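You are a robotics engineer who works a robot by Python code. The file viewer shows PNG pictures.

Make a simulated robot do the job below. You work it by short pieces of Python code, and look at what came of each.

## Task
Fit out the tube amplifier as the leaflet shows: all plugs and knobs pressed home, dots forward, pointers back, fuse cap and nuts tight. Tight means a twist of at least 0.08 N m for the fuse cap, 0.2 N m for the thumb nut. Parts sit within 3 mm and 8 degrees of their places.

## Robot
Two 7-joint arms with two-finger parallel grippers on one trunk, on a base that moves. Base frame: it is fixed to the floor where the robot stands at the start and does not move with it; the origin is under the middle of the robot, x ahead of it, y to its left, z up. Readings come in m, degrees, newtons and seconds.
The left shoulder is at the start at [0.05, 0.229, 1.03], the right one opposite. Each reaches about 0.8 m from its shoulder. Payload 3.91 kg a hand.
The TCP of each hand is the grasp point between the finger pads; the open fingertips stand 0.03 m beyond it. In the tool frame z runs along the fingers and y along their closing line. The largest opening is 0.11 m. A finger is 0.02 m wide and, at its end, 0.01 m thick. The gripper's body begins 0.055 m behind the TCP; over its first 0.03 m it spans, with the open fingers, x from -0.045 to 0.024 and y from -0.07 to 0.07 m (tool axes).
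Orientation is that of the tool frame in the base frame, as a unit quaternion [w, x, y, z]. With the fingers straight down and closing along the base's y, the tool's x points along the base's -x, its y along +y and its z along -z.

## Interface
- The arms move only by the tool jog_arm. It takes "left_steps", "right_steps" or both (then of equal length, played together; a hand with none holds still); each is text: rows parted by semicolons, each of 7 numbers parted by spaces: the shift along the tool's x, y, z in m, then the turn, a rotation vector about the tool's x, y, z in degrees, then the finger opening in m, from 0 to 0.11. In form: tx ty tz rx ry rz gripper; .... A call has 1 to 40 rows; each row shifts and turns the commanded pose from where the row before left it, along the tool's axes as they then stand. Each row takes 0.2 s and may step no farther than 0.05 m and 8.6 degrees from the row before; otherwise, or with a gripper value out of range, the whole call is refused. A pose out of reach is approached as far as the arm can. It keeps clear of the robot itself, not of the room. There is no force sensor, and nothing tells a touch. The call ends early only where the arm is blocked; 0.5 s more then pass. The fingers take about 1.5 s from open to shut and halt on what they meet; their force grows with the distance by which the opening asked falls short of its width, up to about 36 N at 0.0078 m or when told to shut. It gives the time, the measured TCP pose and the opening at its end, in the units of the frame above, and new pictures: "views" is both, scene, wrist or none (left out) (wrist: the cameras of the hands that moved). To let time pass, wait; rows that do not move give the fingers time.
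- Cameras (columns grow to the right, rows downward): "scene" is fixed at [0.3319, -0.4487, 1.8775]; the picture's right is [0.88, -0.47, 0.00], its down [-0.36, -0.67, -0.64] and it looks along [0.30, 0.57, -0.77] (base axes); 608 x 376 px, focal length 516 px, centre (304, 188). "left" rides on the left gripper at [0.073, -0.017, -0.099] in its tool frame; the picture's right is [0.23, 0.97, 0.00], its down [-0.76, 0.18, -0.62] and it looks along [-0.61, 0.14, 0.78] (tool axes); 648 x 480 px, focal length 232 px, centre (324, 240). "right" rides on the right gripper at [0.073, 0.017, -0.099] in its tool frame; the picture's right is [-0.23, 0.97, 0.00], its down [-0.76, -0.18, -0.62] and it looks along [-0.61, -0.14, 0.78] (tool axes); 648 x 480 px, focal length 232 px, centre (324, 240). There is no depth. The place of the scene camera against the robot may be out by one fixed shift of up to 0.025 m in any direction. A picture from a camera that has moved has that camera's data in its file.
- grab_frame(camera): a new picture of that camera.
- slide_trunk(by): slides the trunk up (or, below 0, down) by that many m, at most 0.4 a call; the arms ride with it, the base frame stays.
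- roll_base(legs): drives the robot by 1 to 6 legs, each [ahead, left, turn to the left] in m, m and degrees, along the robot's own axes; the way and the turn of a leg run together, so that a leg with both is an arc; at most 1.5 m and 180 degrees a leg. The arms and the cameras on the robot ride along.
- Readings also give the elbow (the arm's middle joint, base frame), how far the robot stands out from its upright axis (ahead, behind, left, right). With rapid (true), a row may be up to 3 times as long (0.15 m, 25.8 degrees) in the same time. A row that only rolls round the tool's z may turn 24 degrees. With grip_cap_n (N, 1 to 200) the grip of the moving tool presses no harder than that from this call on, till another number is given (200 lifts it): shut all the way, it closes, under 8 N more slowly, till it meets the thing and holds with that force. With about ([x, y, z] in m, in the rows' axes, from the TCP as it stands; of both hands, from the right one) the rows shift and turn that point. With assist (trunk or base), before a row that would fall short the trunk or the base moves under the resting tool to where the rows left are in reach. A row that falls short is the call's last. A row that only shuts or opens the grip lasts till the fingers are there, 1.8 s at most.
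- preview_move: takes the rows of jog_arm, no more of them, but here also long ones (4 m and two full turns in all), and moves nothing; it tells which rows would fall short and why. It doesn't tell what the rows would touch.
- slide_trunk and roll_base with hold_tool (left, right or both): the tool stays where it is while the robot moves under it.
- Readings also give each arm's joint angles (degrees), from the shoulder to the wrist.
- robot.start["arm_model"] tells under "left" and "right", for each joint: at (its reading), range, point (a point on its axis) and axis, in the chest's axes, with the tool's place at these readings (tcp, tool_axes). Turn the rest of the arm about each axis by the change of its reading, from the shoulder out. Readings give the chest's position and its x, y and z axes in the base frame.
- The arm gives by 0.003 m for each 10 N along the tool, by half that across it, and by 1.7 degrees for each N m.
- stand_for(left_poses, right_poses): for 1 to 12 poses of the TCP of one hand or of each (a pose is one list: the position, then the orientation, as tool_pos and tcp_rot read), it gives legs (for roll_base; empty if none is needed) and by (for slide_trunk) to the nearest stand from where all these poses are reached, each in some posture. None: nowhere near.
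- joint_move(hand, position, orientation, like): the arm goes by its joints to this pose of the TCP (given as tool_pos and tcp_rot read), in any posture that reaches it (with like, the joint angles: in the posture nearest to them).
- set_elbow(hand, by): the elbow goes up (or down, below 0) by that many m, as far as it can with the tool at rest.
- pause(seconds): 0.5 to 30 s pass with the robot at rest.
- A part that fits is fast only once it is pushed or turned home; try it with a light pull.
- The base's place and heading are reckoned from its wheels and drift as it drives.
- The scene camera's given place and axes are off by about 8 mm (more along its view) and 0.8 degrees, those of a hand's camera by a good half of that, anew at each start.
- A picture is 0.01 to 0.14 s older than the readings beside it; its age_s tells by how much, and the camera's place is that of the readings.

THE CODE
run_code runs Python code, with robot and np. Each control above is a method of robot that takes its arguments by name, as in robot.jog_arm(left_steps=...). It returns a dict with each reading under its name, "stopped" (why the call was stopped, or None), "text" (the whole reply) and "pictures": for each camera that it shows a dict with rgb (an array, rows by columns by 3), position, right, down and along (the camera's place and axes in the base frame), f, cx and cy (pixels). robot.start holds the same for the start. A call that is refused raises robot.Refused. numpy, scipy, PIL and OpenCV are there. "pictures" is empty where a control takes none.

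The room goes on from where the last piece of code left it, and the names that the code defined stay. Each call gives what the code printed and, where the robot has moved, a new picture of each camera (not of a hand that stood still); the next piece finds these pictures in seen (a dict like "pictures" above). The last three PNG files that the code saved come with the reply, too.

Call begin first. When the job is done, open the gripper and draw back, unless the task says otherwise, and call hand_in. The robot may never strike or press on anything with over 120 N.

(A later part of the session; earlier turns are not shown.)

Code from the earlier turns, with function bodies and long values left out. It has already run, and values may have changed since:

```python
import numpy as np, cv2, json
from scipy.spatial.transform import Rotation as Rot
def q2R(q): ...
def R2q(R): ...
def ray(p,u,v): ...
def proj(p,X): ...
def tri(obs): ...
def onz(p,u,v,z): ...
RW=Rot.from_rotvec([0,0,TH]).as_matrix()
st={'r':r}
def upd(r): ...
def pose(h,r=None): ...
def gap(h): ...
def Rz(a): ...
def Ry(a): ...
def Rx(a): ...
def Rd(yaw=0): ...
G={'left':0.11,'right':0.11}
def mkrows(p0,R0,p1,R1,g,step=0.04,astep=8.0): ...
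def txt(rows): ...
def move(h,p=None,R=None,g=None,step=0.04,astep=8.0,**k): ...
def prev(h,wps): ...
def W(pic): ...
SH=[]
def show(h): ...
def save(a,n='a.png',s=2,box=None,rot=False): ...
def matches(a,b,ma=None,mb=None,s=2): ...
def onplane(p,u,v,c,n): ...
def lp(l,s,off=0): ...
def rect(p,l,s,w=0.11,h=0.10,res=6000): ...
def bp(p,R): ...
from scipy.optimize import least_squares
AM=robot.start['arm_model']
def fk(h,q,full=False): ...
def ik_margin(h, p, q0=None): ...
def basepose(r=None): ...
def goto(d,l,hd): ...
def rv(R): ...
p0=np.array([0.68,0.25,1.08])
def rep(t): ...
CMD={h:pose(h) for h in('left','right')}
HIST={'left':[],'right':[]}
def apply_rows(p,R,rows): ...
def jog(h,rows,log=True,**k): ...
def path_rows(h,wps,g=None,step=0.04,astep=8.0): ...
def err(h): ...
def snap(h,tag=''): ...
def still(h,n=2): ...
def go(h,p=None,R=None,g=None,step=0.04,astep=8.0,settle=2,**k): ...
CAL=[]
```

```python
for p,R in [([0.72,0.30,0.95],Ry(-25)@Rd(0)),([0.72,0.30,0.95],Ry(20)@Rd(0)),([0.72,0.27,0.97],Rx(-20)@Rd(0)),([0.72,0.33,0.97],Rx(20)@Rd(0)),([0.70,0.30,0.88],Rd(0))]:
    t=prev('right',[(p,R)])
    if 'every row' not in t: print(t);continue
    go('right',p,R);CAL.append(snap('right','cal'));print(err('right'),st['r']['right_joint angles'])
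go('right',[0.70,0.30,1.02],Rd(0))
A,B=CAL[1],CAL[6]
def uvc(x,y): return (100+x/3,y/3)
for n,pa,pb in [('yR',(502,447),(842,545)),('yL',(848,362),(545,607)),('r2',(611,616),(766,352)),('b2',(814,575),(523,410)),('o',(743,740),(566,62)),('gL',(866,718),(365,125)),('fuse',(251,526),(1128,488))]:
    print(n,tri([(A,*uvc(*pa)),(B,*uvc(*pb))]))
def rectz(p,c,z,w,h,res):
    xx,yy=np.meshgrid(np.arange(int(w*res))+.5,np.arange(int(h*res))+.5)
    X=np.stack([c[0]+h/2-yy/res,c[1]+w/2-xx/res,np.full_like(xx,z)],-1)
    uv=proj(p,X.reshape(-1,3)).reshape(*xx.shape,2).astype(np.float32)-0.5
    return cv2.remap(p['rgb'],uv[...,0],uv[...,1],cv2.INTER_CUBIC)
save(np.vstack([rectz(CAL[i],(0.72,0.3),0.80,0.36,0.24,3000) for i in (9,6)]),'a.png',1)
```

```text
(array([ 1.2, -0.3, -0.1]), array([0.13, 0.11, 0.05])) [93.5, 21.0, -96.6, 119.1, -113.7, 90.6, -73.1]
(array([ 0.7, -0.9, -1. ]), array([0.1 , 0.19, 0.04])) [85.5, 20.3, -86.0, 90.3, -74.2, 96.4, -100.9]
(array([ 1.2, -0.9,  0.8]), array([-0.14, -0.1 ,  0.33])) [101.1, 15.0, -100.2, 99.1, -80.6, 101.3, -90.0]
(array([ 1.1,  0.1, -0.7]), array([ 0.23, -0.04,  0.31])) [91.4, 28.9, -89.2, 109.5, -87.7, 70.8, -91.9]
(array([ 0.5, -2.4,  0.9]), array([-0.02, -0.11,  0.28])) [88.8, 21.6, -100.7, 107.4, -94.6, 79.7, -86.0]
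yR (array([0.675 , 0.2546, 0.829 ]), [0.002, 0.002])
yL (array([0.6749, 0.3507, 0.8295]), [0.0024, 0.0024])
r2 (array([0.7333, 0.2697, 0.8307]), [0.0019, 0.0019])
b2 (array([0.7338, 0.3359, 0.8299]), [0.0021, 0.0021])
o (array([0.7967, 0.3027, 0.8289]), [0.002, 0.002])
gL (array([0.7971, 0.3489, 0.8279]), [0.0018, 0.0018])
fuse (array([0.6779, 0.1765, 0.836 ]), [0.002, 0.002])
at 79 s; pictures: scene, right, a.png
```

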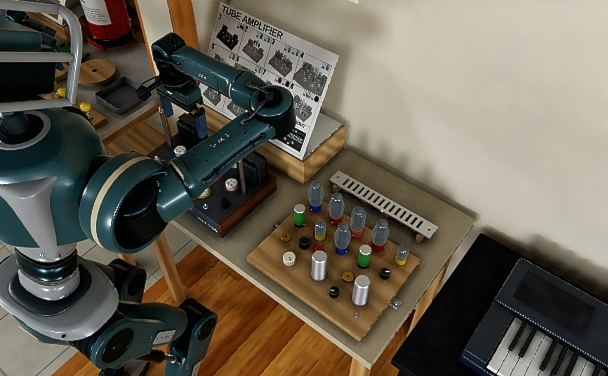

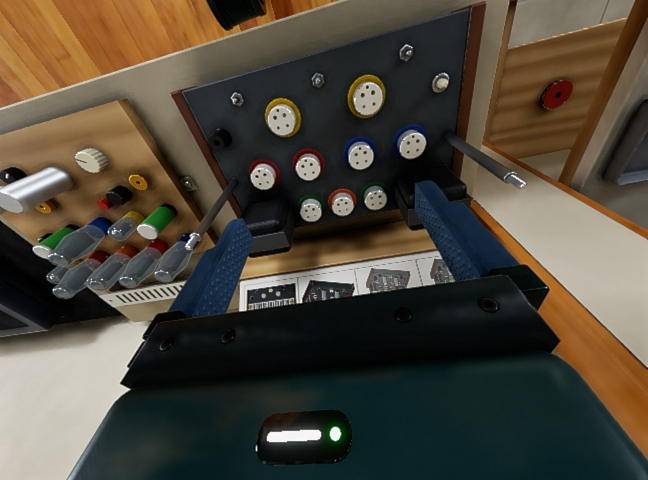

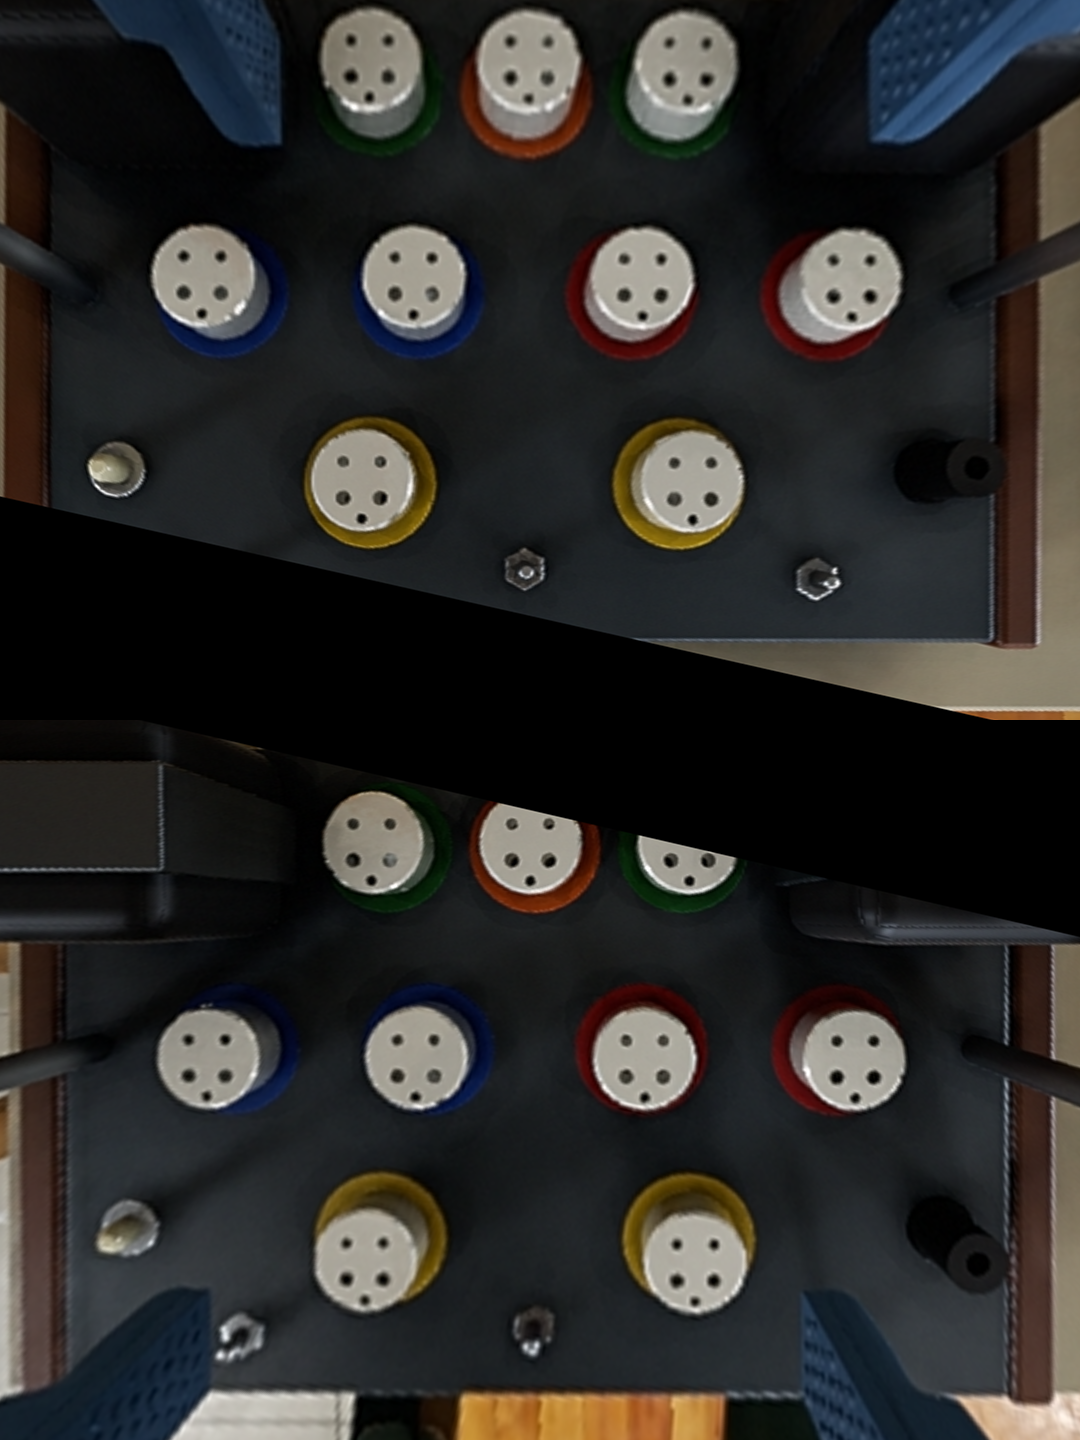

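```python
SK=dict(yR=(0.675,0.2546),yL=(0.675,0.3507),r1=(0.733,0.2035),r2=(0.7333,0.2697),b2=(0.7338,0.3359),b1=(0.734,0.402),gR=(0.797,0.2565),o=(0.7967,0.3027),gL=(0.797,0.3489))
SK={k:np.array([*v,0.825]) for k,v in SK.items()}
HP=np.array([[-.0056,.0056,0],[-.0056,-.0056,0],[.0056,.0056,0],[.0056,-.0056,0],[-.012,0,0]])
HR=[.0022,.0022,.0017,.0017,.0017]
def detect_socket(p,c,search=0.012,res=4000,thr=0.6,HP_=None):
    HP_=HP if HP_ is None else HP_
    hw=0.0135;w=2*(hw+search)
    uv=proj(p,c)
    if not(8<uv[0]<640 and 8<uv[1]<300) or (c-p['position'])@p['along']<0.03: return None
    g=rectz(p,c,c[2],w,w,res).astype(np.float32).mean(2)
    n=int(2*hw*res);xx,yy=np.meshgrid((np.arange(n)+.5)/res-hw,(np.arange(n)+.5)/res-hw)
    T=np.ones((n,n),np.float32)
    for q,r_ in zip(HP_,HR): T[np.hypot(-yy-q[0],-xx-q[1])<r_]=0
    T[np.hypot(xx,yy)>0.016]=0.4
    T=cv2.GaussianBlur(T,(0,0),2.0)
    m=cv2.matchTemplate(g,T,cv2.TM_CCOEFF_NORMED)
    _,sc,_,loc=cv2.minMaxLoc(m)
    if sc<thr: return None
    out=[]
    N=g.shape[0];X,Y=np.meshgrid(np.arange(N)+.5,np.arange(N)+.5)
    for i,q in enumerate(HP_):
        x=loc[0]+n/2-q[1]*res;y=loc[1]+n/2-q[0]*res
        ok=True
        for it in range(4):
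            rr_=np.hypot(X-x,Y-y)/res
            R_=0.0031 if i<4 else 0.0026
            ring=g[(rr_>R_)&(rr_<R_+0.0006)]
            wl=np.median(ring);mn=g[rr_<R_].min()
            if wl-mn<25 or (np.percentile(ring,10)<wl-0.35*(wl-mn)): ok=False
            else: ok=True
            wt=np.clip((wl-g)/max(wl-mn,1)-0.2,0,0.35)*(rr_<R_)
            if wt.sum()<1e-6: ok=False;break
            x=(wt*X).sum()/wt.sum();y=(wt*Y).sum()/wt.sum()
        if ok: out.append((i,proj(p,np.array([c[0]+w/2-y/res,c[1]+w/2-x/res,c[2]]))))
    return out if len(out)>=4 else None
def detect_all(p,keys=None,**k):
    o=[]
    for n in (keys or SK):
        d=detect_socket(p,SK[n],**k)
        if d: o+=[(n,i,uv) for i,uv in d]
    return o
for p in CAL:
    p['obs']=detect_all(p,thr=0.5);print(p['id'],len(p['obs']),sorted({o[0] for o in p['obs']}))
# nominal hand-eye
def nominal(p):
    Rc=np.stack([p['right'],p['down'],p['along']],1)
    return p['tR'].T@(p['position']-p['tp']),p['tR'].T@Rc
for p in CAL[:4]: print(nominal(p)[0],nominal(p)[1].ravel())
```

```text
19 45 ['b1', 'b2', 'gL', 'gR', 'o', 'r1', 'r2', 'yL', 'yR']
20 39 ['b2', 'gL', 'gR', 'o', 'r1', 'r2', 'yL', 'yR']
21 40 ['b1', 'b2', 'gL', 'o', 'r1', 'r2', 'yL', 'yR']
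22 40 ['b1', 'b2', 'gL', 'gR', 'r1', 'r2', 'yL', 'yR']
23 35 ['b2', 'gL', 'o', 'r1', 'r2', 'yL', 'yR']
24 35 ['b1', 'b2', 'gR', 'o', 'r2', 'yL', 'yR']
25 35 ['b1', 'b2', 'gL', 'r1', 'r2', 'yL', 'yR']
26 35 ['b1', 'b2', 'gL', 'r1', 'r2', 'yL', 'yR']
27 40 ['b2', 'gL', 'gR', 'o', 'r1', 'r2', 'yL', 'yR']
28 45 ['b1', 'b2', 'gL', 'gR', 'o', 'r1', 'r2', 'yL', 'yR']
29 40 ['b1', 'b2', 'gL', 'gR', 'o', 'r1', 'r2', 'yR']
30 35 ['b2', 'gL', 'gR', 'o', 'r2', 'yL', 'yR']
31 35 ['b1', 'b2', 'gR', 'r1', 'r2', 'yL', 'yR']
32 40 ['b1', 'b2', 'gL', 'o', 'r1', 'r2', 'yL', 'yR']
33 35 ['b2', 'gL', 'gR', 'o', 'r2', 'yL', 'yR']
[ 0.0733  0.0178 -0.0985] [-0.2245 -0.7612 -0.6085  0.9744 -0.1756 -0.1398 -0.0003 -0.6244  0.7811]
[ 0.0729  0.0166 -0.1013] [-0.226  -0.7614 -0.6077  0.974  -0.1755 -0.1424  0.0017 -0.6241  0.7813]
[ 0.0725  0.0189 -0.0997] [-0.2288 -0.7598 -0.6085  0.9734 -0.1803 -0.1408 -0.0028 -0.6246  0.781 ]
[ 0.0748  0.0186 -0.0996] [-0.2287 -0.7614 -0.6066  0.9735 -0.1776 -0.144   0.0018 -0.6235  0.7818]
at 79 s; pictures: none, as the robot has not moved
```

```python
def orth(R):
    U,_,V=np.linalg.svd(R);return U@V
def ex(v): return Rot.from_rotvec(v).as_matrix()
NOM={'right':(np.mean([nominal(p)[0] for p in CAL],0),orth(np.mean([nominal(p)[1] for p in CAL],0)))}
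print(NOM)
keys=list(SK)
def camproj(c,Rc,X,f=232.5,cx=324,cy=240,k1=0):
    d=(X-c)@Rc;x=d[...,:2]/d[...,2:];x=x*(1+k1*(x**2).sum(-1,keepdims=True));return np.array([cx,cy])+f*x
def BA(pics,src='meas',sp=0.0006,sr=0.2,intr=False):
    n=len(pics)
    ob=[(j,keys.index(o[0]),o[1],*o[2]) for j,p in enumerate(pics) for o in p['obs']];ob=np.array(ob)
    J,K,I=ob[:,0].astype(int),ob[:,1].astype(int),ob[:,2].astype(int);UV=ob[:,3:]
    def un(x):
        he=x[:6];S=x[6:24].reshape(9,2);z=x[24];tilt=x[25:27];hp=x[27:37].reshape(5,2);it=x[37:41];dp=x[41:].reshape(n,6)
        return he,S,z,tilt,hp,it,dp
    def cams(x):
        he,S,z,tilt,hp,it,dp=un(x);C=[];RC=[]
        for j,p in enumerate(pics):
            tp,tR=(p['tp'],p['tR']) if src=='meas' else (p['cp'],p['cR'])
            tp=tp+dp[j,:3];tR=ex(dp[j,3:])@tR
            C.append(tp+tR@(NOM['right'][0]+he[:3]));RC.append(tR@ex(he[3:])@NOM['right'][1])
        return np.array(C),np.array(RC)
    def f(x):
        he,S,z,tilt,hp,it,dp=un(x);C,RC=cams(x)
        xy=S[K]+hp[I];X=np.c_[xy,z+(xy-[0.73,0.3])@tilt]
        d=np.einsum('ni,nij->nj',X-C[J],RC[J]);u=d[:,:2]/d[:,2:];u=u*(1+it[3]*(u**2).sum(1,keepdims=True))
        e=(np.array([324+it[1],240+it[2]])+(232.5+it[0])*u-UV)/0.15
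        return np.r_[e.ravel(),(dp[:,:3]/sp).ravel(),(dp[:,3:]/np.radians(sr)).ravel(),he[:3]/0.005,he[3:]/0.01,hp[:4].mean(0)*1e5,tilt/0.003,it/(np.array([5,5,5,0.1]) if intr else 1e-5)]
    x0=np.r_[np.zeros(6),np.array([SK[k][:2] for k in keys]).ravel(),SK['o'][2],0,0,HP[:,:2].ravel(),np.zeros(4),np.zeros(6*n)]
    s=least_squares(f,x0,x_scale=np.r_[np.full(37,1e-3),1,1,1,1e-2,np.full(6*n,1e-3)])
    he,S,z,tilt,hp,it,dp=un(s.x)
    print(src,'rms px',np.sqrt((s.fun[:2*len(ob)]**2).mean())*0.15,'he',he[:3]*1000,np.degrees(he[3:]),'z',z,'tilt',np.degrees(tilt),'intr',it)
    print(' dp std',dp[:,:3].std(0)*1000,np.degrees(dp[:,3:].std(0)))
    return he,S,z,tilt,hp,it,dp
o1=BA(CAL,'meas');o2=BA(CAL,'cmd');o3=BA(CAL,'cmd',intr=True)
print(o2[1],o2[4]*1000);print(np.c_[o2[6][:,:3]*1000,np.degrees(o2[6][:,3:])].round(2))
```

```text
{'right': (array([ 0.0731,  0.0174, -0.0995]), array([[-0.2268, -0.7616, -0.607 ],
       [ 0.9739, -0.1776, -0.1411],
       [-0.0003, -0.6232,  0.7821]]))}
meas rms px 0.05782072794833143 he [ 6.4376 -0.237  -0.7094] [ 0.4028  0.1077 -0.0642] z 0.8142186074264215 tilt [0.0166 0.0142] intr [-0.  0.  0. -0.]
 dp std [0.3999 0.4822 0.6193] [0.0739 0.0474 0.0797]
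cmd rms px 0.058201324643598944 he [ 7.4018  0.0786 -0.0076] [0.4074 0.0776 0.1135] z 0.8120225320100842 tilt [0.1194 0.0503] intr [ 0.  0. -0. -0.]
 dp std [0.5417 0.552  0.4563] [0.1345 0.1191 0.171 ]
cmd rms px 0.05816541240683061 he [7.3285 0.0875 0.1065] [0.4053 0.0782 0.1156] z 0.8119362278691687 tilt [0.1085 0.049 ] intr [-0.1632  0.0316 -0.016  -0.0004]
 dp std [0.5414 0.55   0.4566] [0.1353 0.1184 0.1709]
[[0.6706 0.251 ]
 [0.6714 0.3557]
 [0.7347 0.2002]
 [0.7352 0.2667]
 [0.7357 0.3391]
 [0.7362 0.4056]
 [0.8035 0.2521]
 [0.8039 0.3024]
 [0.8042 0.3527]] [[ -5.6887   5.8865]
 [ -5.801   -5.8073]
 [  5.7862   5.8028]
 [  5.7035  -5.882 ]
 [-12.2591   0.0931]]
[[-0.41 -0.83 -1.15 -0.1   0.19 -0.21]
 [-1.63  0.95 -0.21 -0.01  0.14 -0.21]
 [ 0.01  0.02  0.45  0.02 -0.01  0.23]
 [ 0.02 -0.06 -0.11  0.07  0.03 -0.12]
 [ 0.64 -0.73 -0.19  0.02  0.13 -0.22]
 [-0.3  -0.06 -0.18 -0.08  0.02 -0.09]
 [ 0.   -0.55  0.15 -0.02  0.07 -0.14]
 [ 0.52  1.09 -0.35  0.08 -0.11  0.1 ]
 [-0.34 -0.15  0.64 -0.15 -0.    0.19]
 [ 0.65 -0.21 -0.46 -0.29 -0.02  0.33]
 [-0.01  0.26 -0.1   0.21  0.08 -0.08]
 [ 0.14  0.19  0.57  0.21  0.2  -0.09]
 [ 0.01  0.43  0.33 -0.1  -0.15  0.15]
 [ 0.36  0.34  0.47  0.2  -0.14  0.07]
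 [ 0.32 -0.7   0.14 -0.02 -0.2   0.1 ]]
at 79 s; pictures: none, as the robot has not moved
```

```python
HE={'right':(NOM['right'][0]+o1[0][:3],ex(o1[0][3:])@NOM['right'][1])}
for k,s_ in zip(keys,o1[1]): SK[k]=np.array([*s_,o1[2]])
HP[:,:2]=o1[4]
def setcam(p,tp,tR):
    t,Rc=HE[p['hand']];Rw=tR@Rc
    p['position']=tp+tR@t;p['right'],p['down'],p['along']=Rw.T
    p['vp'],p['vR']=tp,tR
_snap=snap
def snap(h,tag=''):
    p=_snap(h,tag)
    if h in HE:
        p['raw']={k:p[k] for k in('position','right','down','along')}
        t,Rc=NOM[h];Rw=np.stack([p['right'],p['down'],p['along']],1)
        R2=orth(Rw@Rc.T);p2=p['position']-R2@t
        p['tp2'],p['tR2']=p2,R2
        setcam(p,(p['tp']+p2)/2,orth(p['tR']+R2))
    return p
for p,R in [([0.76,0.16,1.02],Rd(0)),([0.76,0.42,1.02],Rd(0)),([0.62,0.42,1.02],Rd(0)),([0.62,0.18,1.02],Rd(0)),([0.70,0.16,1.02],Rd(60)),([0.70,0.40,1.02],Rd(-90)),([0.72,0.30,1.10],Rd(0)),([0.70,0.30,1.0],Rd(0)),([0.70,0.30,0.90],Rd(0))]:
    t=prev('right',[(p,R)])
    if 'every row' not in t: print(t);continue
    go('right',p,R);c=snap('right','cal');c['obs']=detect_all(c,search=0.005);CAL.append(c);print(err('right'),len(c['obs']))
SM=[]
for dv in [(0,0,0),(0.0005,0,0),(0.0005,0,0),(0.0005,0,0),(0,0.0005,0),(0,0.0005,0),(0,0.0005,0),(0,0,-0.002),(0,0,-0.002),(0,0,-0.002),(0,0,-0.002),(0,0,-0.01),(0,0,-0.01)]:
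    go('right',CMD['right'][0]+dv);c=snap('right','cal');c['obs']=detect_all(c,search=0.005);SM.append(c)
go('right',[0.70,0.30,1.02])
o1=BA(CAL+SM,'meas',sp=0.0005,sr=0.08)
for c,dp in zip(SM,o1[6][len(CAL):]):
    print(((c['cp']-SM[0]['cp'])*1000).round(2),'true-cmd',((c['tp']+dp[:3]-c['cp'])*1000).round(2),rv(ex(dp[3:])@c['tR']@c['cR'].T).round(2),'true-read',(dp[:3]*1000).round(2),'true-read2',((c['tp']+dp[:3]-c['tp2'])*1000).round(2))
```

```text
(array([ 2.2, -1.6,  1.8]), array([ 0.22, -0.05,  0.28])) 39
(array([-0., -3.,  1.]), array([-0.02, -0.11,  0.17])) 45
(array([ 1.2, -2. , -0.4]), array([ 0.07, -0.25,  0.28])) 35
(array([ 2.2, -2.8, -0.2]), array([ 0.09, -0.14,  0.28])) 30
(array([ 0.1, -0.3,  0. ]), array([-0.07,  0.22,  0.29])) 40
(array([-0.5,  0.5, -0.3]), array([-0.25, -0.03,  0.26])) 39
(array([ 1.6, -0.8,  2.4]), array([ 0.22, -0.05,  0.17])) 45
(array([-1.2, -2. , -1.5]), array([-0.  , -0.  ,  0.42])) 45
(array([-0.3, -1. ,  2.1]), array([ 0.11, -0.02,  0.53])) 35
meas rms px 0.05679153599896955 he [ 6.5687 -0.2496 -0.6713] [ 0.3964  0.1099 -0.0469] z 0.8141337295806172 tilt [0.0285 0.0492] intr [-0.  0.  0. -0.]
 dp std [0.5141 0.5311 0.5447] [0.0432 0.0287 0.0615]
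[0. 0. 0.] true-cmd [-0.16 -2.3   1.45] [ 0.07 -0.02  0.47] true-read [ 0.22 -1.11 -0.75] true-read2 [-0.45 -0.28  0.33]
[ 0.5  0.  -0. ] true-cmd [ 0.3  -1.78  1.48] [ 0.09 -0.01  0.45] true-read [-0.46 -0.65 -0.32] true-read2 [-0.26 -0.53  0.89]
[ 1.  0. -0.] true-cmd [-0.34 -1.69  1.41] [ 0.08 -0.03  0.47] true-read [-0.42 -0.64 -0.29] true-read2 [-0.31 -0.5   0.93]
[ 1.5  0.  -0. ] true-cmd [-0.07 -1.14  0.59] [ 0.1  -0.02  0.48] true-read [-0.12 -0.44  0.39] true-read2 [-0.17 -0.1   0.1 ]
[ 1.5  0.5 -0. ] true-cmd [-0.04 -1.59  0.43] [ 0.09 -0.01  0.47] true-read [ 0.   -0.42  0.33] true-read2 [-0.19 -0.12  0.03]
[ 1.5  1.  -0. ] true-cmd [ 0.18 -0.76  0.47] [ 0.11 -0.02  0.46] true-read [-0.3   0.69  0.17] true-read2 [ 0.15 -0.24  0.14]
[ 1.5  1.5 -0. ] true-cmd [ 0.09 -1.22  0.43] [ 0.12 -0.02  0.48] true-read [-0.34  0.6   0.23] true-read2 [ 0.15 -0.27  0.2 ]
[ 1.5  1.5 -2. ] true-cmd [ 0.15 -1.16  1.23] [ 0.1  -0.03  0.46] true-read [ 1.1   0.08 -0.07] true-read2 [ 0.19  0.34 -0.81]
[ 1.5  1.5 -4. ] true-cmd [ 0.13 -1.11  0.96] [ 0.1  -0.    0.46] true-read [ 0.59 -0.53  0.46] true-read2 [ 0.91 -0.01 -0.01]
[ 1.5  1.5 -6. ] true-cmd [-0.57 -0.34  0.85] [ 0.1  -0.02  0.45] true-read [0.92 0.13 0.05] true-read2 [ 0.8  -0.42  0.92]
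[ 1.5  1.5 -8. ] true-cmd [ 0.01 -1.08  0.83] [ 0.08 -0.01  0.47] true-read [ 0.69 -0.48 -0.57] true-read2 [-0.18 -0.64 -0.85]
[  1.5   1.5 -18. ] true-cmd [-0.15 -0.36  0.49] [ 0.01 -0.03  0.44] true-read [-0.23  0.23  0.79] true-read2 [-0.43 -0.07 -0.03]
[  1.5   1.5 -28. ] true-cmd [0.09 0.13 1.34] [ 0.13 -0.01  0.49] true-read [-1.09  0.2  -0.46] true-read2 [0.27 1.78 0.88]
at 108 s; pictures: scene
```

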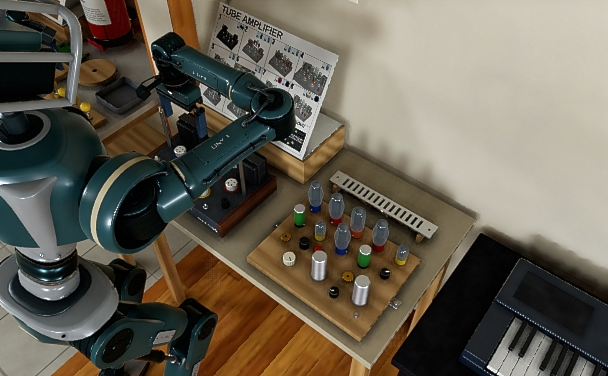

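```python
HE['right']=(NOM['right'][0]+o1[0][:3],ex(o1[0][3:])@NOM['right'][1])
for k,s_ in zip(keys,o1[1]): SK[k]=np.array([*s_,o1[2]])
HP[:,:2]=o1[4]
for c,dp in zip(CAL+SM,o1[6]): setcam(c,c['tp']+dp[:3],ex(dp[3:])@c['tR'])
for k in SK: print(k,SK[k])
print(HP*1000)
BD=[]
go('right',[0.72,0.0,1.03],Rd(0))
for p,R in [([0.74,-0.08,0.93],Rd(0)),([0.74,-0.22,0.93],Rd(0)),([0.74,-0.22,0.93],Rd(-90)),([0.74,-0.10,0.93],Rd(-90)),([0.74,-0.10,0.93],Rd(-180)),([0.74,-0.22,0.93],Rd(-180))]:
    t=prev('right',[(p,R)])
    if 'every row' not in t: print(t);continue
    go('right',p,R);c=snap('right','board');BD.append(c);print(err('right'),st['r']['right_joint angles'])
save(BD[0],'a.png',3,(100,0,548,300));save(BD[1],'b.png',3,(100,0,548,300));save(BD[-2],'c.png',3,(100,0,548,300))
```

```text
yR [0.672  0.2505 0.8141]
yL [0.6723 0.3545 0.8141]
r1 [0.7359 0.2004 0.8141]
r2 [0.736  0.2664 0.8141]
b2 [0.7362 0.3383 0.8141]
b1 [0.7363 0.4043 0.8141]
gR [0.8039 0.2522 0.8141]
o [0.804  0.3022 0.8141]
gL [0.8041 0.3522 0.8141]
[[ -5.6823   5.8096   0.    ]
 [ -5.7166  -5.7896   0.    ]
 [  5.7133   5.7923   0.    ]
 [  5.6855  -5.8123   0.    ]
 [-12.1673   0.0294   0.    ]]
(array([ 3.2, -1.4, -0.2]), array([0.14, 0.09, 0.42])) [84.6, 84.5, -88.2, 112.0, -91.7, 86.9, -145.1]
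(array([ 1.1, -0.8,  1.5]), array([ 0.22, -0.05,  0.53])) [81.8, 93.1, -85.8, 94.4, -89.7, 86.0, -171.3]
(array([ 2.1, -1.2,  1.4]), array([0.1 , 0.06, 0.1 ])) [77.1, 92.9, -81.3, 94.3, -89.6, 85.9, -80.9]
(array([2.9, 0.2, 1.2]), array([-0.06,  0.1 ,  0.36])) [75.5, 86.3, -78.7, 110.6, -92.0, 87.5, -58.3]
(array([ 2.2, -0.8,  1.3]), array([-0.  , -0.  ,  0.53])) [71.8, 86.4, -74.8, 110.3, -92.0, 87.6, 31.4]
(array([ 4.1, -0.2, -0.5]), array([ 0.22, -0.05,  0.64])) [69.0, 92.9, -73.8, 93.9, -89.1, 85.1, 8.5]
at 121 s; pictures: scene, right, a.png, b.png, c.png
```

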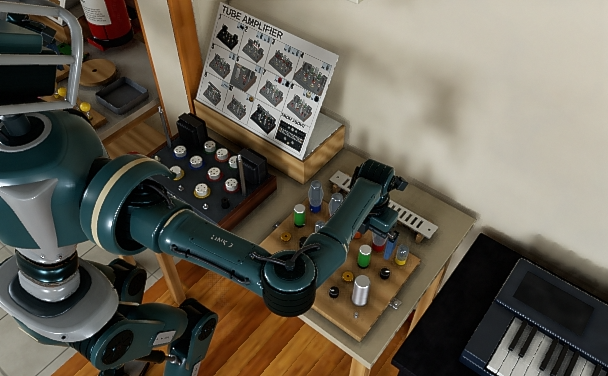

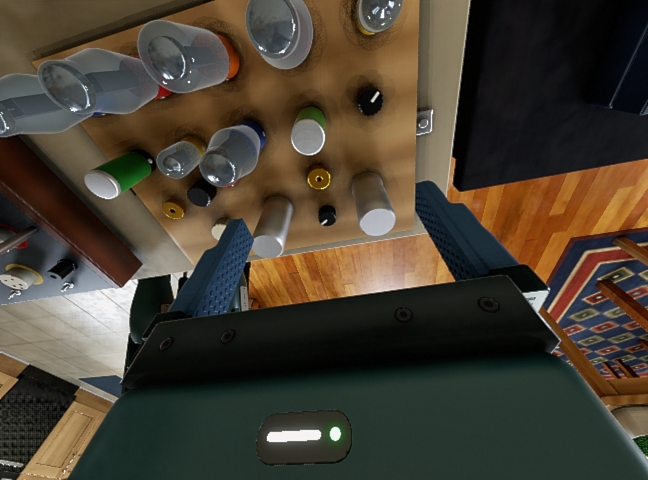

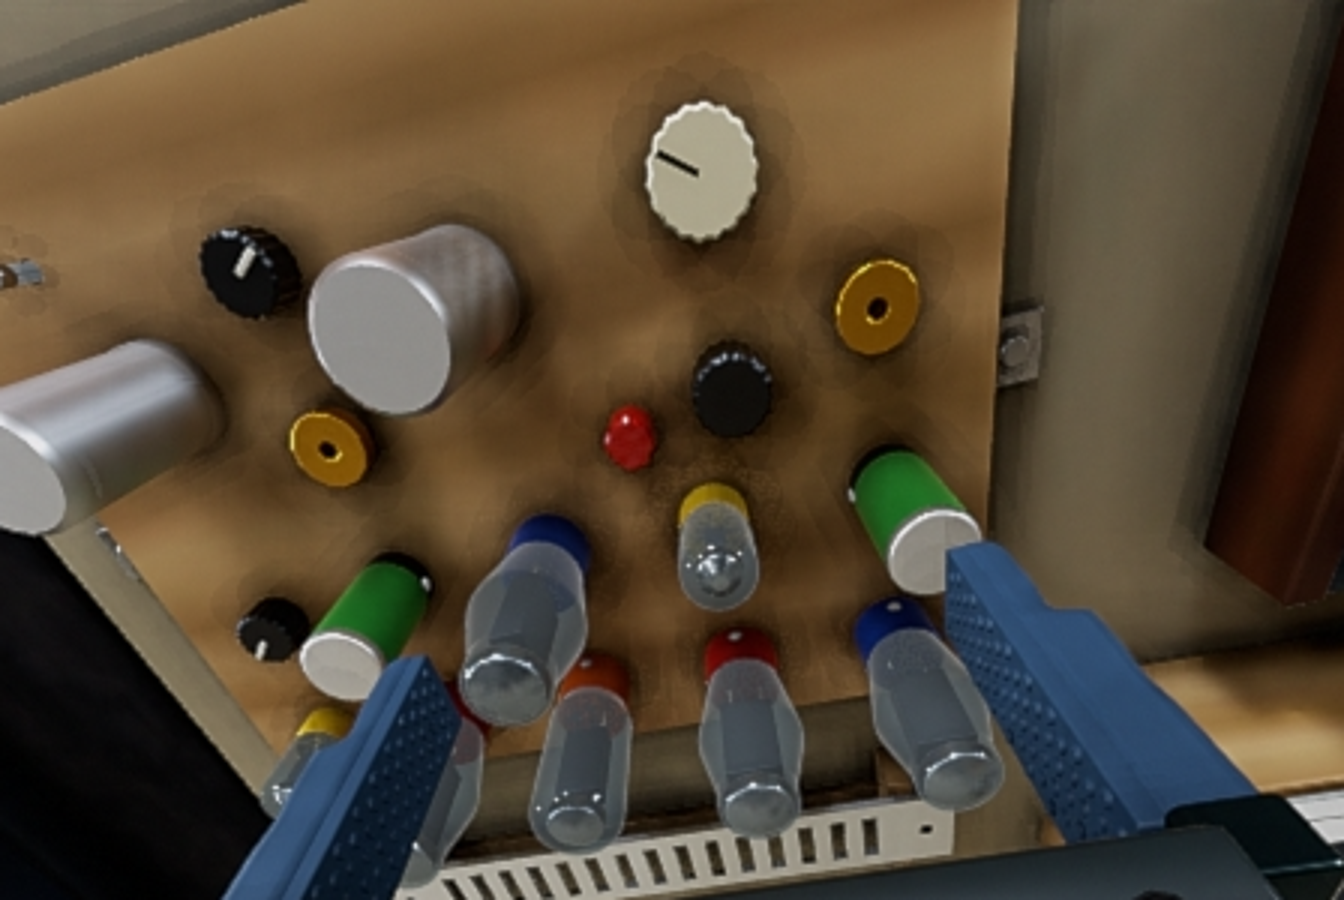

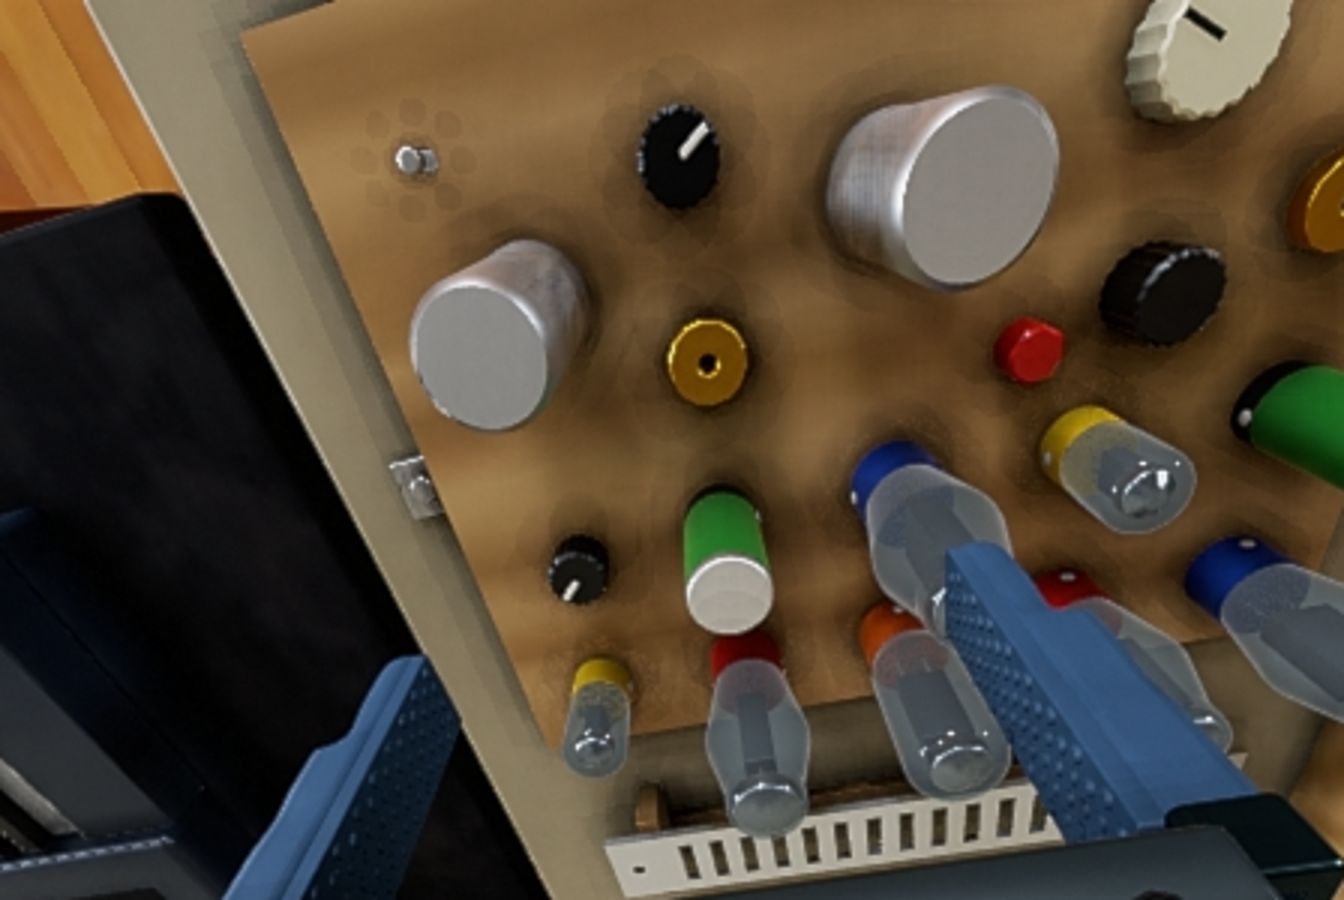

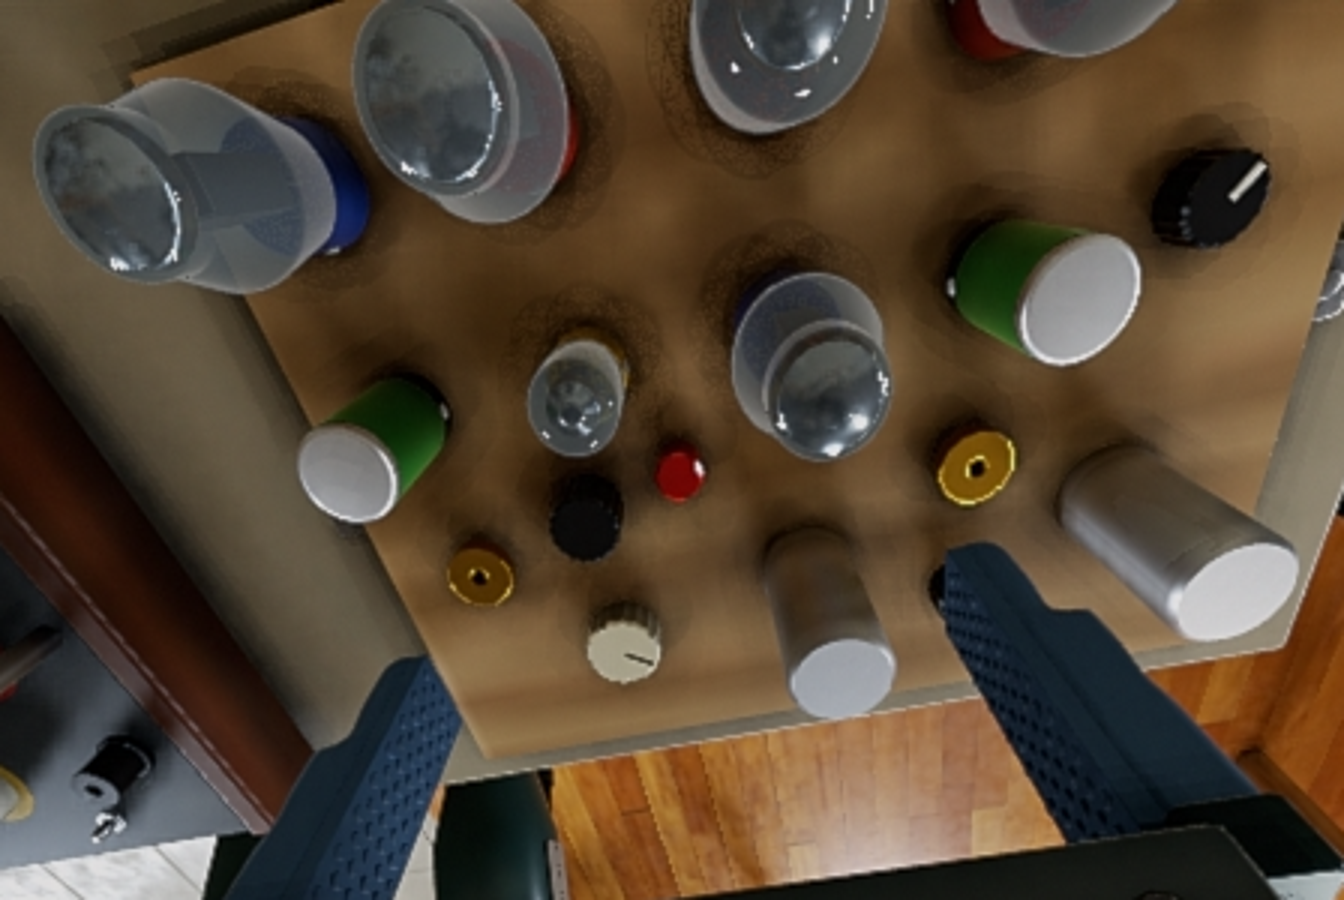

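```python
go('right',[0.70,-0.15,1.0],Rd(-90))
CL=[]
go('left',[0.62,0.42,1.08],Rd(90))
for p,R in [([0.70,0.30,1.02],Rd(90)),([0.70,0.30,0.93],Rd(90)),([0.70,0.30,0.93],Rd(135)),([0.70,0.30,0.93],Rd(180)),([0.70,0.30,0.93],Rd(225)),([0.70,0.30,0.93],Rd(270)),([0.70,0.30,0.93],Rd(135)),([0.70,0.30,0.93],Rd(45)),([0.72,0.30,0.93],Rd(0)),([0.72,0.30,0.95],Ry(-25)@Rd(0)),([0.72,0.30,0.95],Ry(15)@Rd(0)),([0.72,0.28,0.97],Rx(-20)@Rd(0)),([0.72,0.32,0.97],Rx(20)@Rd(0)),([0.72,0.30,1.02],Rd(0)),([0.72,0.40,1.02],Rd(0))]:
    t=prev('left',[(p,R)])
    if 'every row' not in t: print(p,t);continue
    go('left',p,R);c=snap('left','cal');c['obs']=detect_all(c,thr=0.55);CL.append(c);print(err('left'),len(c['obs']),st['r']['left_joint angles'])
NOM['left']=(np.mean([nominal(p)[0] for p in CL],0),orth(np.mean([nominal(p)[1] for p in CL],0)))
print(NOM['left'])
def calib(pics,h):
    def f(x):
        e=[]
        for j,p in enumerate(pics):
            dp=x[6+6*j:12+6*j];tR=ex(dp[3:])@p['tR'];c=p['tp']+dp[:3]+tR@(NOM[h][0]+x[:3]);Rc=tR@ex(x[3:6])@NOM[h][1]
            X=np.array([SK[o[0]]+HP[o[1]] for o in p['obs']]);uv=np.array([o[2] for o in p['obs']])
            e+=[((camproj(c,Rc,X)-uv)/0.1).ravel(),dp[:3]/0.0006,dp[3:]/np.radians(0.08)]
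        return np.concatenate(e+[x[:3]/0.006,x[3:6]/0.01])
    s=least_squares(f,np.zeros(6+6*len(pics)),x_scale=1e-3,loss='soft_l1')
    print('he',s.x[:3]*1000,np.degrees(s.x[3:6]),'rms',np.sqrt((s.fun**2).mean()))
    print((s.x[6:].reshape(-1,6)*[1000,1000,1000,57.3,57.3,57.3]).round(2))
    return s.x
xl=calib([c for c in CL if len(c['obs'])>10],'left')
```

```text
(array([ 1.6,  0.1, -1.4]), array([0.03, 0.16, 0.1 ])) 45 [117.4, 8.5, -106.9, 98.2, -63.9, 75.2, -15.5]
(array([-1.3,  0.6, -3.3]), array([0.03, 0.16, 0.1 ])) 35 [109.9, 5.8, -115.0, 100.1, -72.7, 65.2, -11.8]
(array([-0.1, -1.5, -0.4]), array([-0.16, -0.03,  0.31])) 35 [113.9, 3.8, -118.9, 99.8, -68.1, 61.2, 31.7]
(array([ 1.8, -1. , -0.4]), array([-0.22,  0.05,  0.17])) 35 [117.8, 1.5, -123.1, 99.5, -62.9, 56.9, 73.7]
(array([-1.3,  1.3,  1.1]), array([-0.18, -0.27, -0.07])) 35 [123.8, -2.7, -129.3, 100.1, -54.3, 50.3, 114.4]
(array([-0.8,  1.2,  1.4]), array([-0.03, -0.16,  0.36])) 40 [129.8, -8.3, -135.7, 100.0, -42.6, 44.2, 152.3]
(array([1.6, 0.1, 1.3]), array([ 0.1 , -0.06,  0.31])) 35 [113.1, 4.3, -118.0, 99.7, -69.1, 62.3, 31.8]
(array([ 1.4, -0.5, -0. ]), array([-0.11, -0.02, -0.07])) 40 [106.1, 7.4, -111.0, 99.7, -76.5, 69.4, -56.0]
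(array([ 1.3, -1.2, -0.1]), array([ 0.  , -0.  , -0.06])) 45 [102.0, 7.6, -107.3, 95.0, -78.9, 73.6, -104.1]
(array([0.5, 0.6, 1.4]), array([0.  , 0.02, 0.02])) 40 [111.9, 7.4, -112.8, 112.6, -103.2, 66.7, -78.8]
(array([ 1. , -0.6,  0.4]), array([-0.35, -0.03,  0.2 ])) 35 [100.3, 5.6, -104.4, 82.8, -63.8, 84.1, -115.2]
(array([ 2.2, -1. ,  0.7]), array([-0.02, -0.16,  0.09])) 40 [101.6, 17.0, -101.3, 100.5, -74.3, 61.2, -108.3]
(array([-0.2,  0.2, -1.6]), array([-0.01,  0.05,  0.07])) 40 [111.3, -1.9, -111.8, 88.5, -71.8, 89.0, -104.8]
(array([ 2.3, -1.5,  0.9]), array([-0.18, -0.31,  0.17])) 45 [111.8, 8.7, -101.8, 93.6, -69.0, 80.7, -106.7]
(array([ 1.9, -0.5,  1.6]), array([-0.18, -0.31,  0.17])) 45 [112.9, 25.8, -104.3, 103.8, -71.1, 81.4, -113.8]
(array([ 0.0727, -0.0169, -0.0967]), array([[ 0.2272, -0.7617, -0.6068],
       [ 0.9739,  0.1775,  0.1417],
       [-0.0002, -0.6231,  0.7822]]))
he [ 7.5641  0.2313 -6.937 ] [-0.126   0.1309 -0.1425] rms 0.8025025213116153
[[-0.12  0.09 -0.08 -0.03  0.04  0.03]
 [ 0.77 -0.56  0.89 -0.01 -0.04  0.02]
 [ 0.73  0.82  0.5   0.03  0.07  0.11]
 [ 0.12  0.64  0.88  0.01 -0.01 -0.18]
 [ 1.39 -1.55 -0.34 -0.02  0.12  0.09]
 [ 1.26 -1.61 -0.24 -0.03 -0.12  0.  ]
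 [-0.3  -0.09 -0.69 -0.01  0.07 -0.15]
 [ 0.15  0.7   0.26  0.09  0.02  0.1 ]
 [-0.12  0.4   0.71 -0.04  0.02 -0.09]
 [-0.29 -0.95 -0.37 -0.05 -0.01 -0.03]
 [ 0.09  0.18 -0.98 -0.02  0.03  0.09]
 [-0.83  0.12  0.02 -0.05  0.    0.03]
 [ 1.35 -0.52  0.84 -0.07  0.07  0.03]
 [-0.19  0.08 -0.71  0.05  0.05 -0.04]
 [-0.44 -0.37 -1.1   0.04  0.03 -0.09]]
at 152 s; pictures: scene, right, left
```

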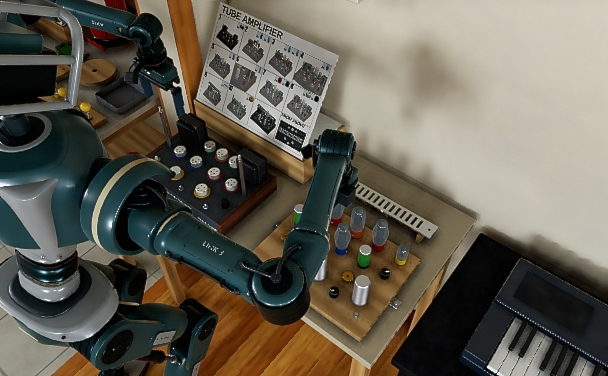

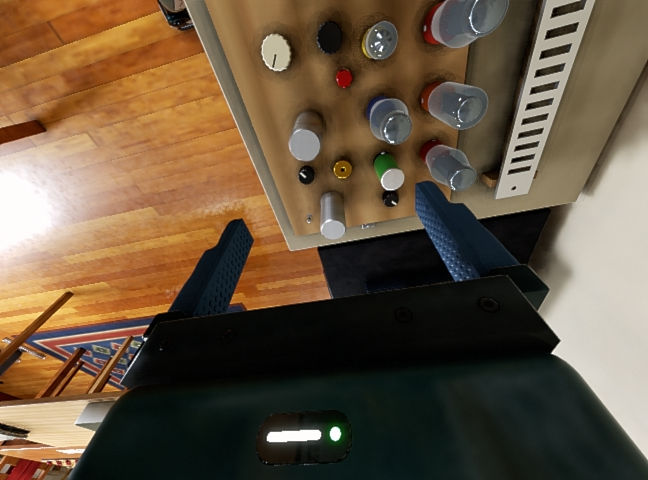

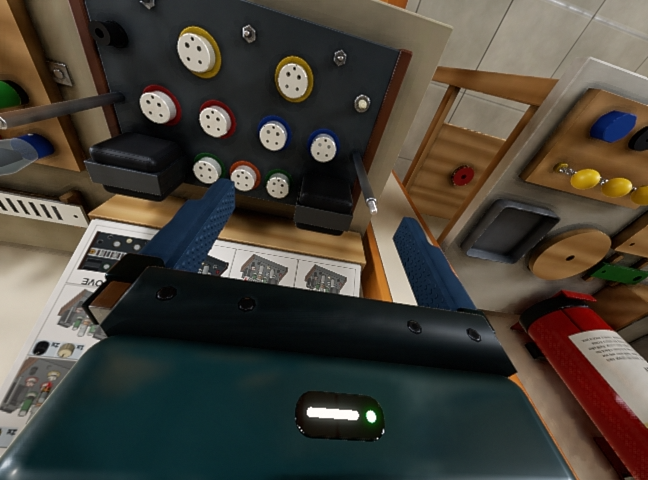

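```python
HE['left']=(NOM['left'][0]+xl[:3],ex(xl[3:6])@NOM['left'][1])
for j,c in enumerate([c for c in CL if len(c['obs'])>10]):
    dp=xl[6+6*j:12+6*j];c['hand']='left';setcam(c,c['tp']+dp[:3],ex(dp[3:])@c['tR'])
def look(az,el,roll=0):
    # tool z toward azimuth az (0=+d, 90=+l), elevation el; roll 0: camera underneath
    return Rz(az)@Ry(-(90+el))@Rd(0)@Rz(roll)
print(look(-60,-20))
for wps in ([([0.60,0.52,1.05],Rd(0)),([0.60,0.53,1.0],look(-60,-20))],[([0.60,0.52,1.05],Rd(90)),([0.60,0.53,1.0],look(-60,-20,180))],[([0.60,0.52,1.05],Rd(0)),([0.60,0.53,1.0],look(-60,-20)),([0.60,0.53,0.9],look(-60,-20))]):
    print(prev('left',wps))
```

```text
[[-0.171   0.866   0.4698]
 [ 0.2962  0.5    -0.8138]
 [-0.9397  0.     -0.342 ]]
left hand would fall short: row 2 (row 2: joint 4 at its end (1 is at the shoulder); short by 0.035 m and 61.0 degrees; another posture of the arm reaches the last pose; with assist the robot looks for a place from which the rows are in reach)
every row is in reach
left hand would fall short: row 2, 3 (row 2: joint 4 at its end (1 is at the shoulder); short by 0.035 m and 61.0 degrees; another posture of the arm reaches the last pose; with assist the robot looks for a place from which the rows are in reach)
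at 152 s; pictures: scene
```

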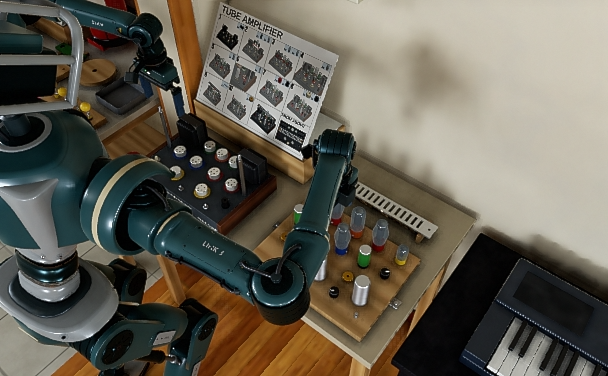

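```python
def chest():
    r=st['r'];return RW.T@np.array(r['chest position']),RW.T@np.array(r['chest axes']).T
def ik(h,p,R,q0=None,n=8,mgw=30):
    c,C=chest();pl=C.T@(np.array(p)-c);Rl_=C.T@R
    lo,hi=np.array(AM[h]['range']).T;best=[]
    rng=np.random.default_rng(0)
    def f(q):
        a,Ra=fk(h,q);mg=np.minimum(q-lo,hi-q)
        return np.r_[(a-pl)*1000,Rot.from_matrix(Ra@Rl_.T).as_rotvec()*200,np.maximum(0,mgw-mg)*0.03]
    for i in range(n):
        q=np.clip(np.array(q0 if q0 is not None else st['r'][h+'_joint angles'])+(rng.normal(size=7)*45 if i else 0),lo+1,hi-1)
        s=least_squares(f,q,bounds=(lo,hi),max_nfev=60)
        el=C@fk(h,s.x,True)[2][3]+c
        best.append((round(np.linalg.norm(s.fun[:6]),1),round(np.minimum(s.x-lo,hi-s.x).min()),s.x.round(),el.round(2)))
    best.sort(key=lambda b:(b[0]>0.5,-b[1]));return best
for p,a in [([0.60,0.53,0.92],(-60,-20,0)),([0.58,0.48,0.92],(-50,-20,0)),([0.62,0.55,0.92],(-80,-20,0)),([0.56,0.45,0.87],(-50,-10,90)),([0.62,0.55,0.87],(-70,-10,-90)),([0.56,0.45,0.82],(-50,-10,180))]:
    print(p,a)
    for b in ik('left',p,look(*a))[:3]: print('   ',b)
```

```text
[0.6, 0.53, 0.92] (-60, -20, 0)
    (np.float64(0.0), 14, array([ -29.,  106.,  -17.,  130., -146.,  -28., -156.]), array([0.35, 0.82, 1.2 ]))
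    (np.float64(0.0), 14, array([ -29.,  106.,  -17.,  130., -146.,  -28., -156.]), array([0.35, 0.82, 1.2 ]))
    (np.float64(0.0), 14, array([ -29.,  106.,  -17.,  130., -146.,  -28., -156.]), array([0.35, 0.82, 1.2 ]))
[0.58, 0.48, 0.92] (-50, -20, 0)
    (np.float64(4.2), 0, array([ 102.,   94., -147.,  143., -137.,   -4., -172.]), array([0.28, 0.82, 1.12]))
    (np.float64(4.2), 0, array([ 102.,   94., -147.,  143., -137.,   -4., -172.]), array([0.28, 0.82, 1.12]))
    (np.float64(4.2), 0, array([ 102.,   94., -147.,  143., -137.,   -4., -172.]), array([0.28, 0.82, 1.12]))
[0.62, 0.55, 0.92] (-80, -20, 0)
    (np.float64(0.0), 30, array([  86.,   84., -117.,  114.,  -17.,   50.,   70.]), array([0.34, 0.82, 1.13]))
    (np.float64(0.0), 14, array([ -49.,  126.,   -3.,  114., -150.,  -54., -152.]), array([0.45, 0.78, 1.24]))
    (np.float64(48.2), 0, array([ 102.,   71., -147.,  108., -164.,  -52., -141.]), array([0.41, 0.81, 1.15]))
[0.56, 0.45, 0.87] (-50, -10, 90)
    (np.float64(0.0), 9, array([  45.,   79., -110.,  135.,   72.,   29., -124.]), array([0.34, 0.82, 1.08]))
    (np.float64(0.0), 9, array([  51.,   78., -117.,  135., -107.,  -30.,   55.]), array([0.35, 0.82, 1.08]))
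    (np.float64(0.0), 9, array([  28.,   79.,  -92.,  135.,   68.,   26., -122.]), array([0.33, 0.81, 1.07]))
[0.62, 0.55, 0.87] (-70, -10, -90)
    (np.float64(0.0), 5, array([ -12.,   21.,   20.,  108.,  -76.,   91., -167.]), array([0.28, 0.62, 0.86]))
    (np.float64(0.0), 5, array([ -12.,   21.,   20.,  108.,  -76.,   91., -167.]), array([0.28, 0.62, 0.86]))
    (np.float64(0.0), 5, array([ -12.,   21.,   20.,  108.,  -76.,   91., -167.]), array([0.28, 0.62, 0.86]))
[0.56, 0.45, 0.82] (-50, -10, 180)
    (np.float64(0.0), 19, array([  46.,   71., -117.,  125., -110.,  -36.,  -34.]), array([0.37, 0.81, 1.05]))
    (np.float64(0.0), 19, array([  37.,   72., -107.,  125., -113.,  -33.,  -32.]), array([0.36, 0.81, 1.05]))
    (np.float64(0.0), 19, array([ -32.,   58.,  -26.,  125.,  -14.,   16., -142.]), array([0.22, 0.76, 0.98]))
at 152 s; pictures: none, as the robot has not moved
```

```python
P_=[0.62,0.55,1.05]
wps=[(P_,Rd(90)),(P_,Rd(180)),(P_,look(-80,-55,60)),(P_,look(-80,-20,0)),([0.62,0.56,0.93],look(-80,-20,0))]
for w in wps: print(w[1][:,0],w[1][:,2])
t=prev('left',wps);print(t)
if 'every row' in t:
    for p,R in wps: go('left',p,R,settle=0);show('left')
    go('right',[0.66,0.05,1.05],Rd(0));go('right',[0.66,0.30,1.05],Rd(0));go('right',[0.66,0.30,0.92],Rd(0))
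    a=snap('left');save(a,'a.png',2,rot=True)
```

```text
[-0. -1.  0.] [ 0.  0. -1.]
[ 1. -0.  0.] [ 0.  0. -1.]
[ 0.7817  0.5537 -0.2868] [ 0.0996 -0.5649 -0.8192]
[-0.0594  0.3368 -0.9397] [ 0.1632 -0.9254 -0.342 ]
[-0.0594  0.3368 -0.9397] [ 0.1632 -0.9254 -0.342 ]
every row is in reach
left [0.6194 0.5486 1.0504] z [ 0.0067 -0.0028 -1.    ] x [ 0.009  -1.      0.0028] gap 0.1103 J [132.3, 59.3, -116.5, 128.1, -67.4, 86.0, -34.2]
left [0.6203 0.5491 1.0502] z [ 0.0004  0.002  -1.    ] x [1.     0.0049 0.0004] gap 0.1103 J [140.0, 56.3, -125.5, 127.5, -64.7, 81.9, 53.5]
left [0.6219 0.5492 1.0504] z [ 0.1046 -0.5648 -0.8185] x [ 0.7815  0.5557 -0.2836] gap 0.1103 J [133.1, 80.3, -123.0, 126.5, -54.1, 68.7, 72.8]
left [0.6216 0.5488 1.0507] z [ 0.1688 -0.9245 -0.3417] x [-0.0591  0.3365 -0.9398] gap 0.1103 J [121.3, 91.5, -126.3, 121.5, -24.7, 57.8, 98.2]
left [0.6213 0.5593 0.9294] z [ 0.167  -0.9242 -0.3435] x [-0.0585  0.3385 -0.9391] gap 0.1103 J [105.7, 84.5, -134.6, 113.7, -16.1, 51.8, 70.8]
at 169 s; pictures: scene, right, left, a.png
```

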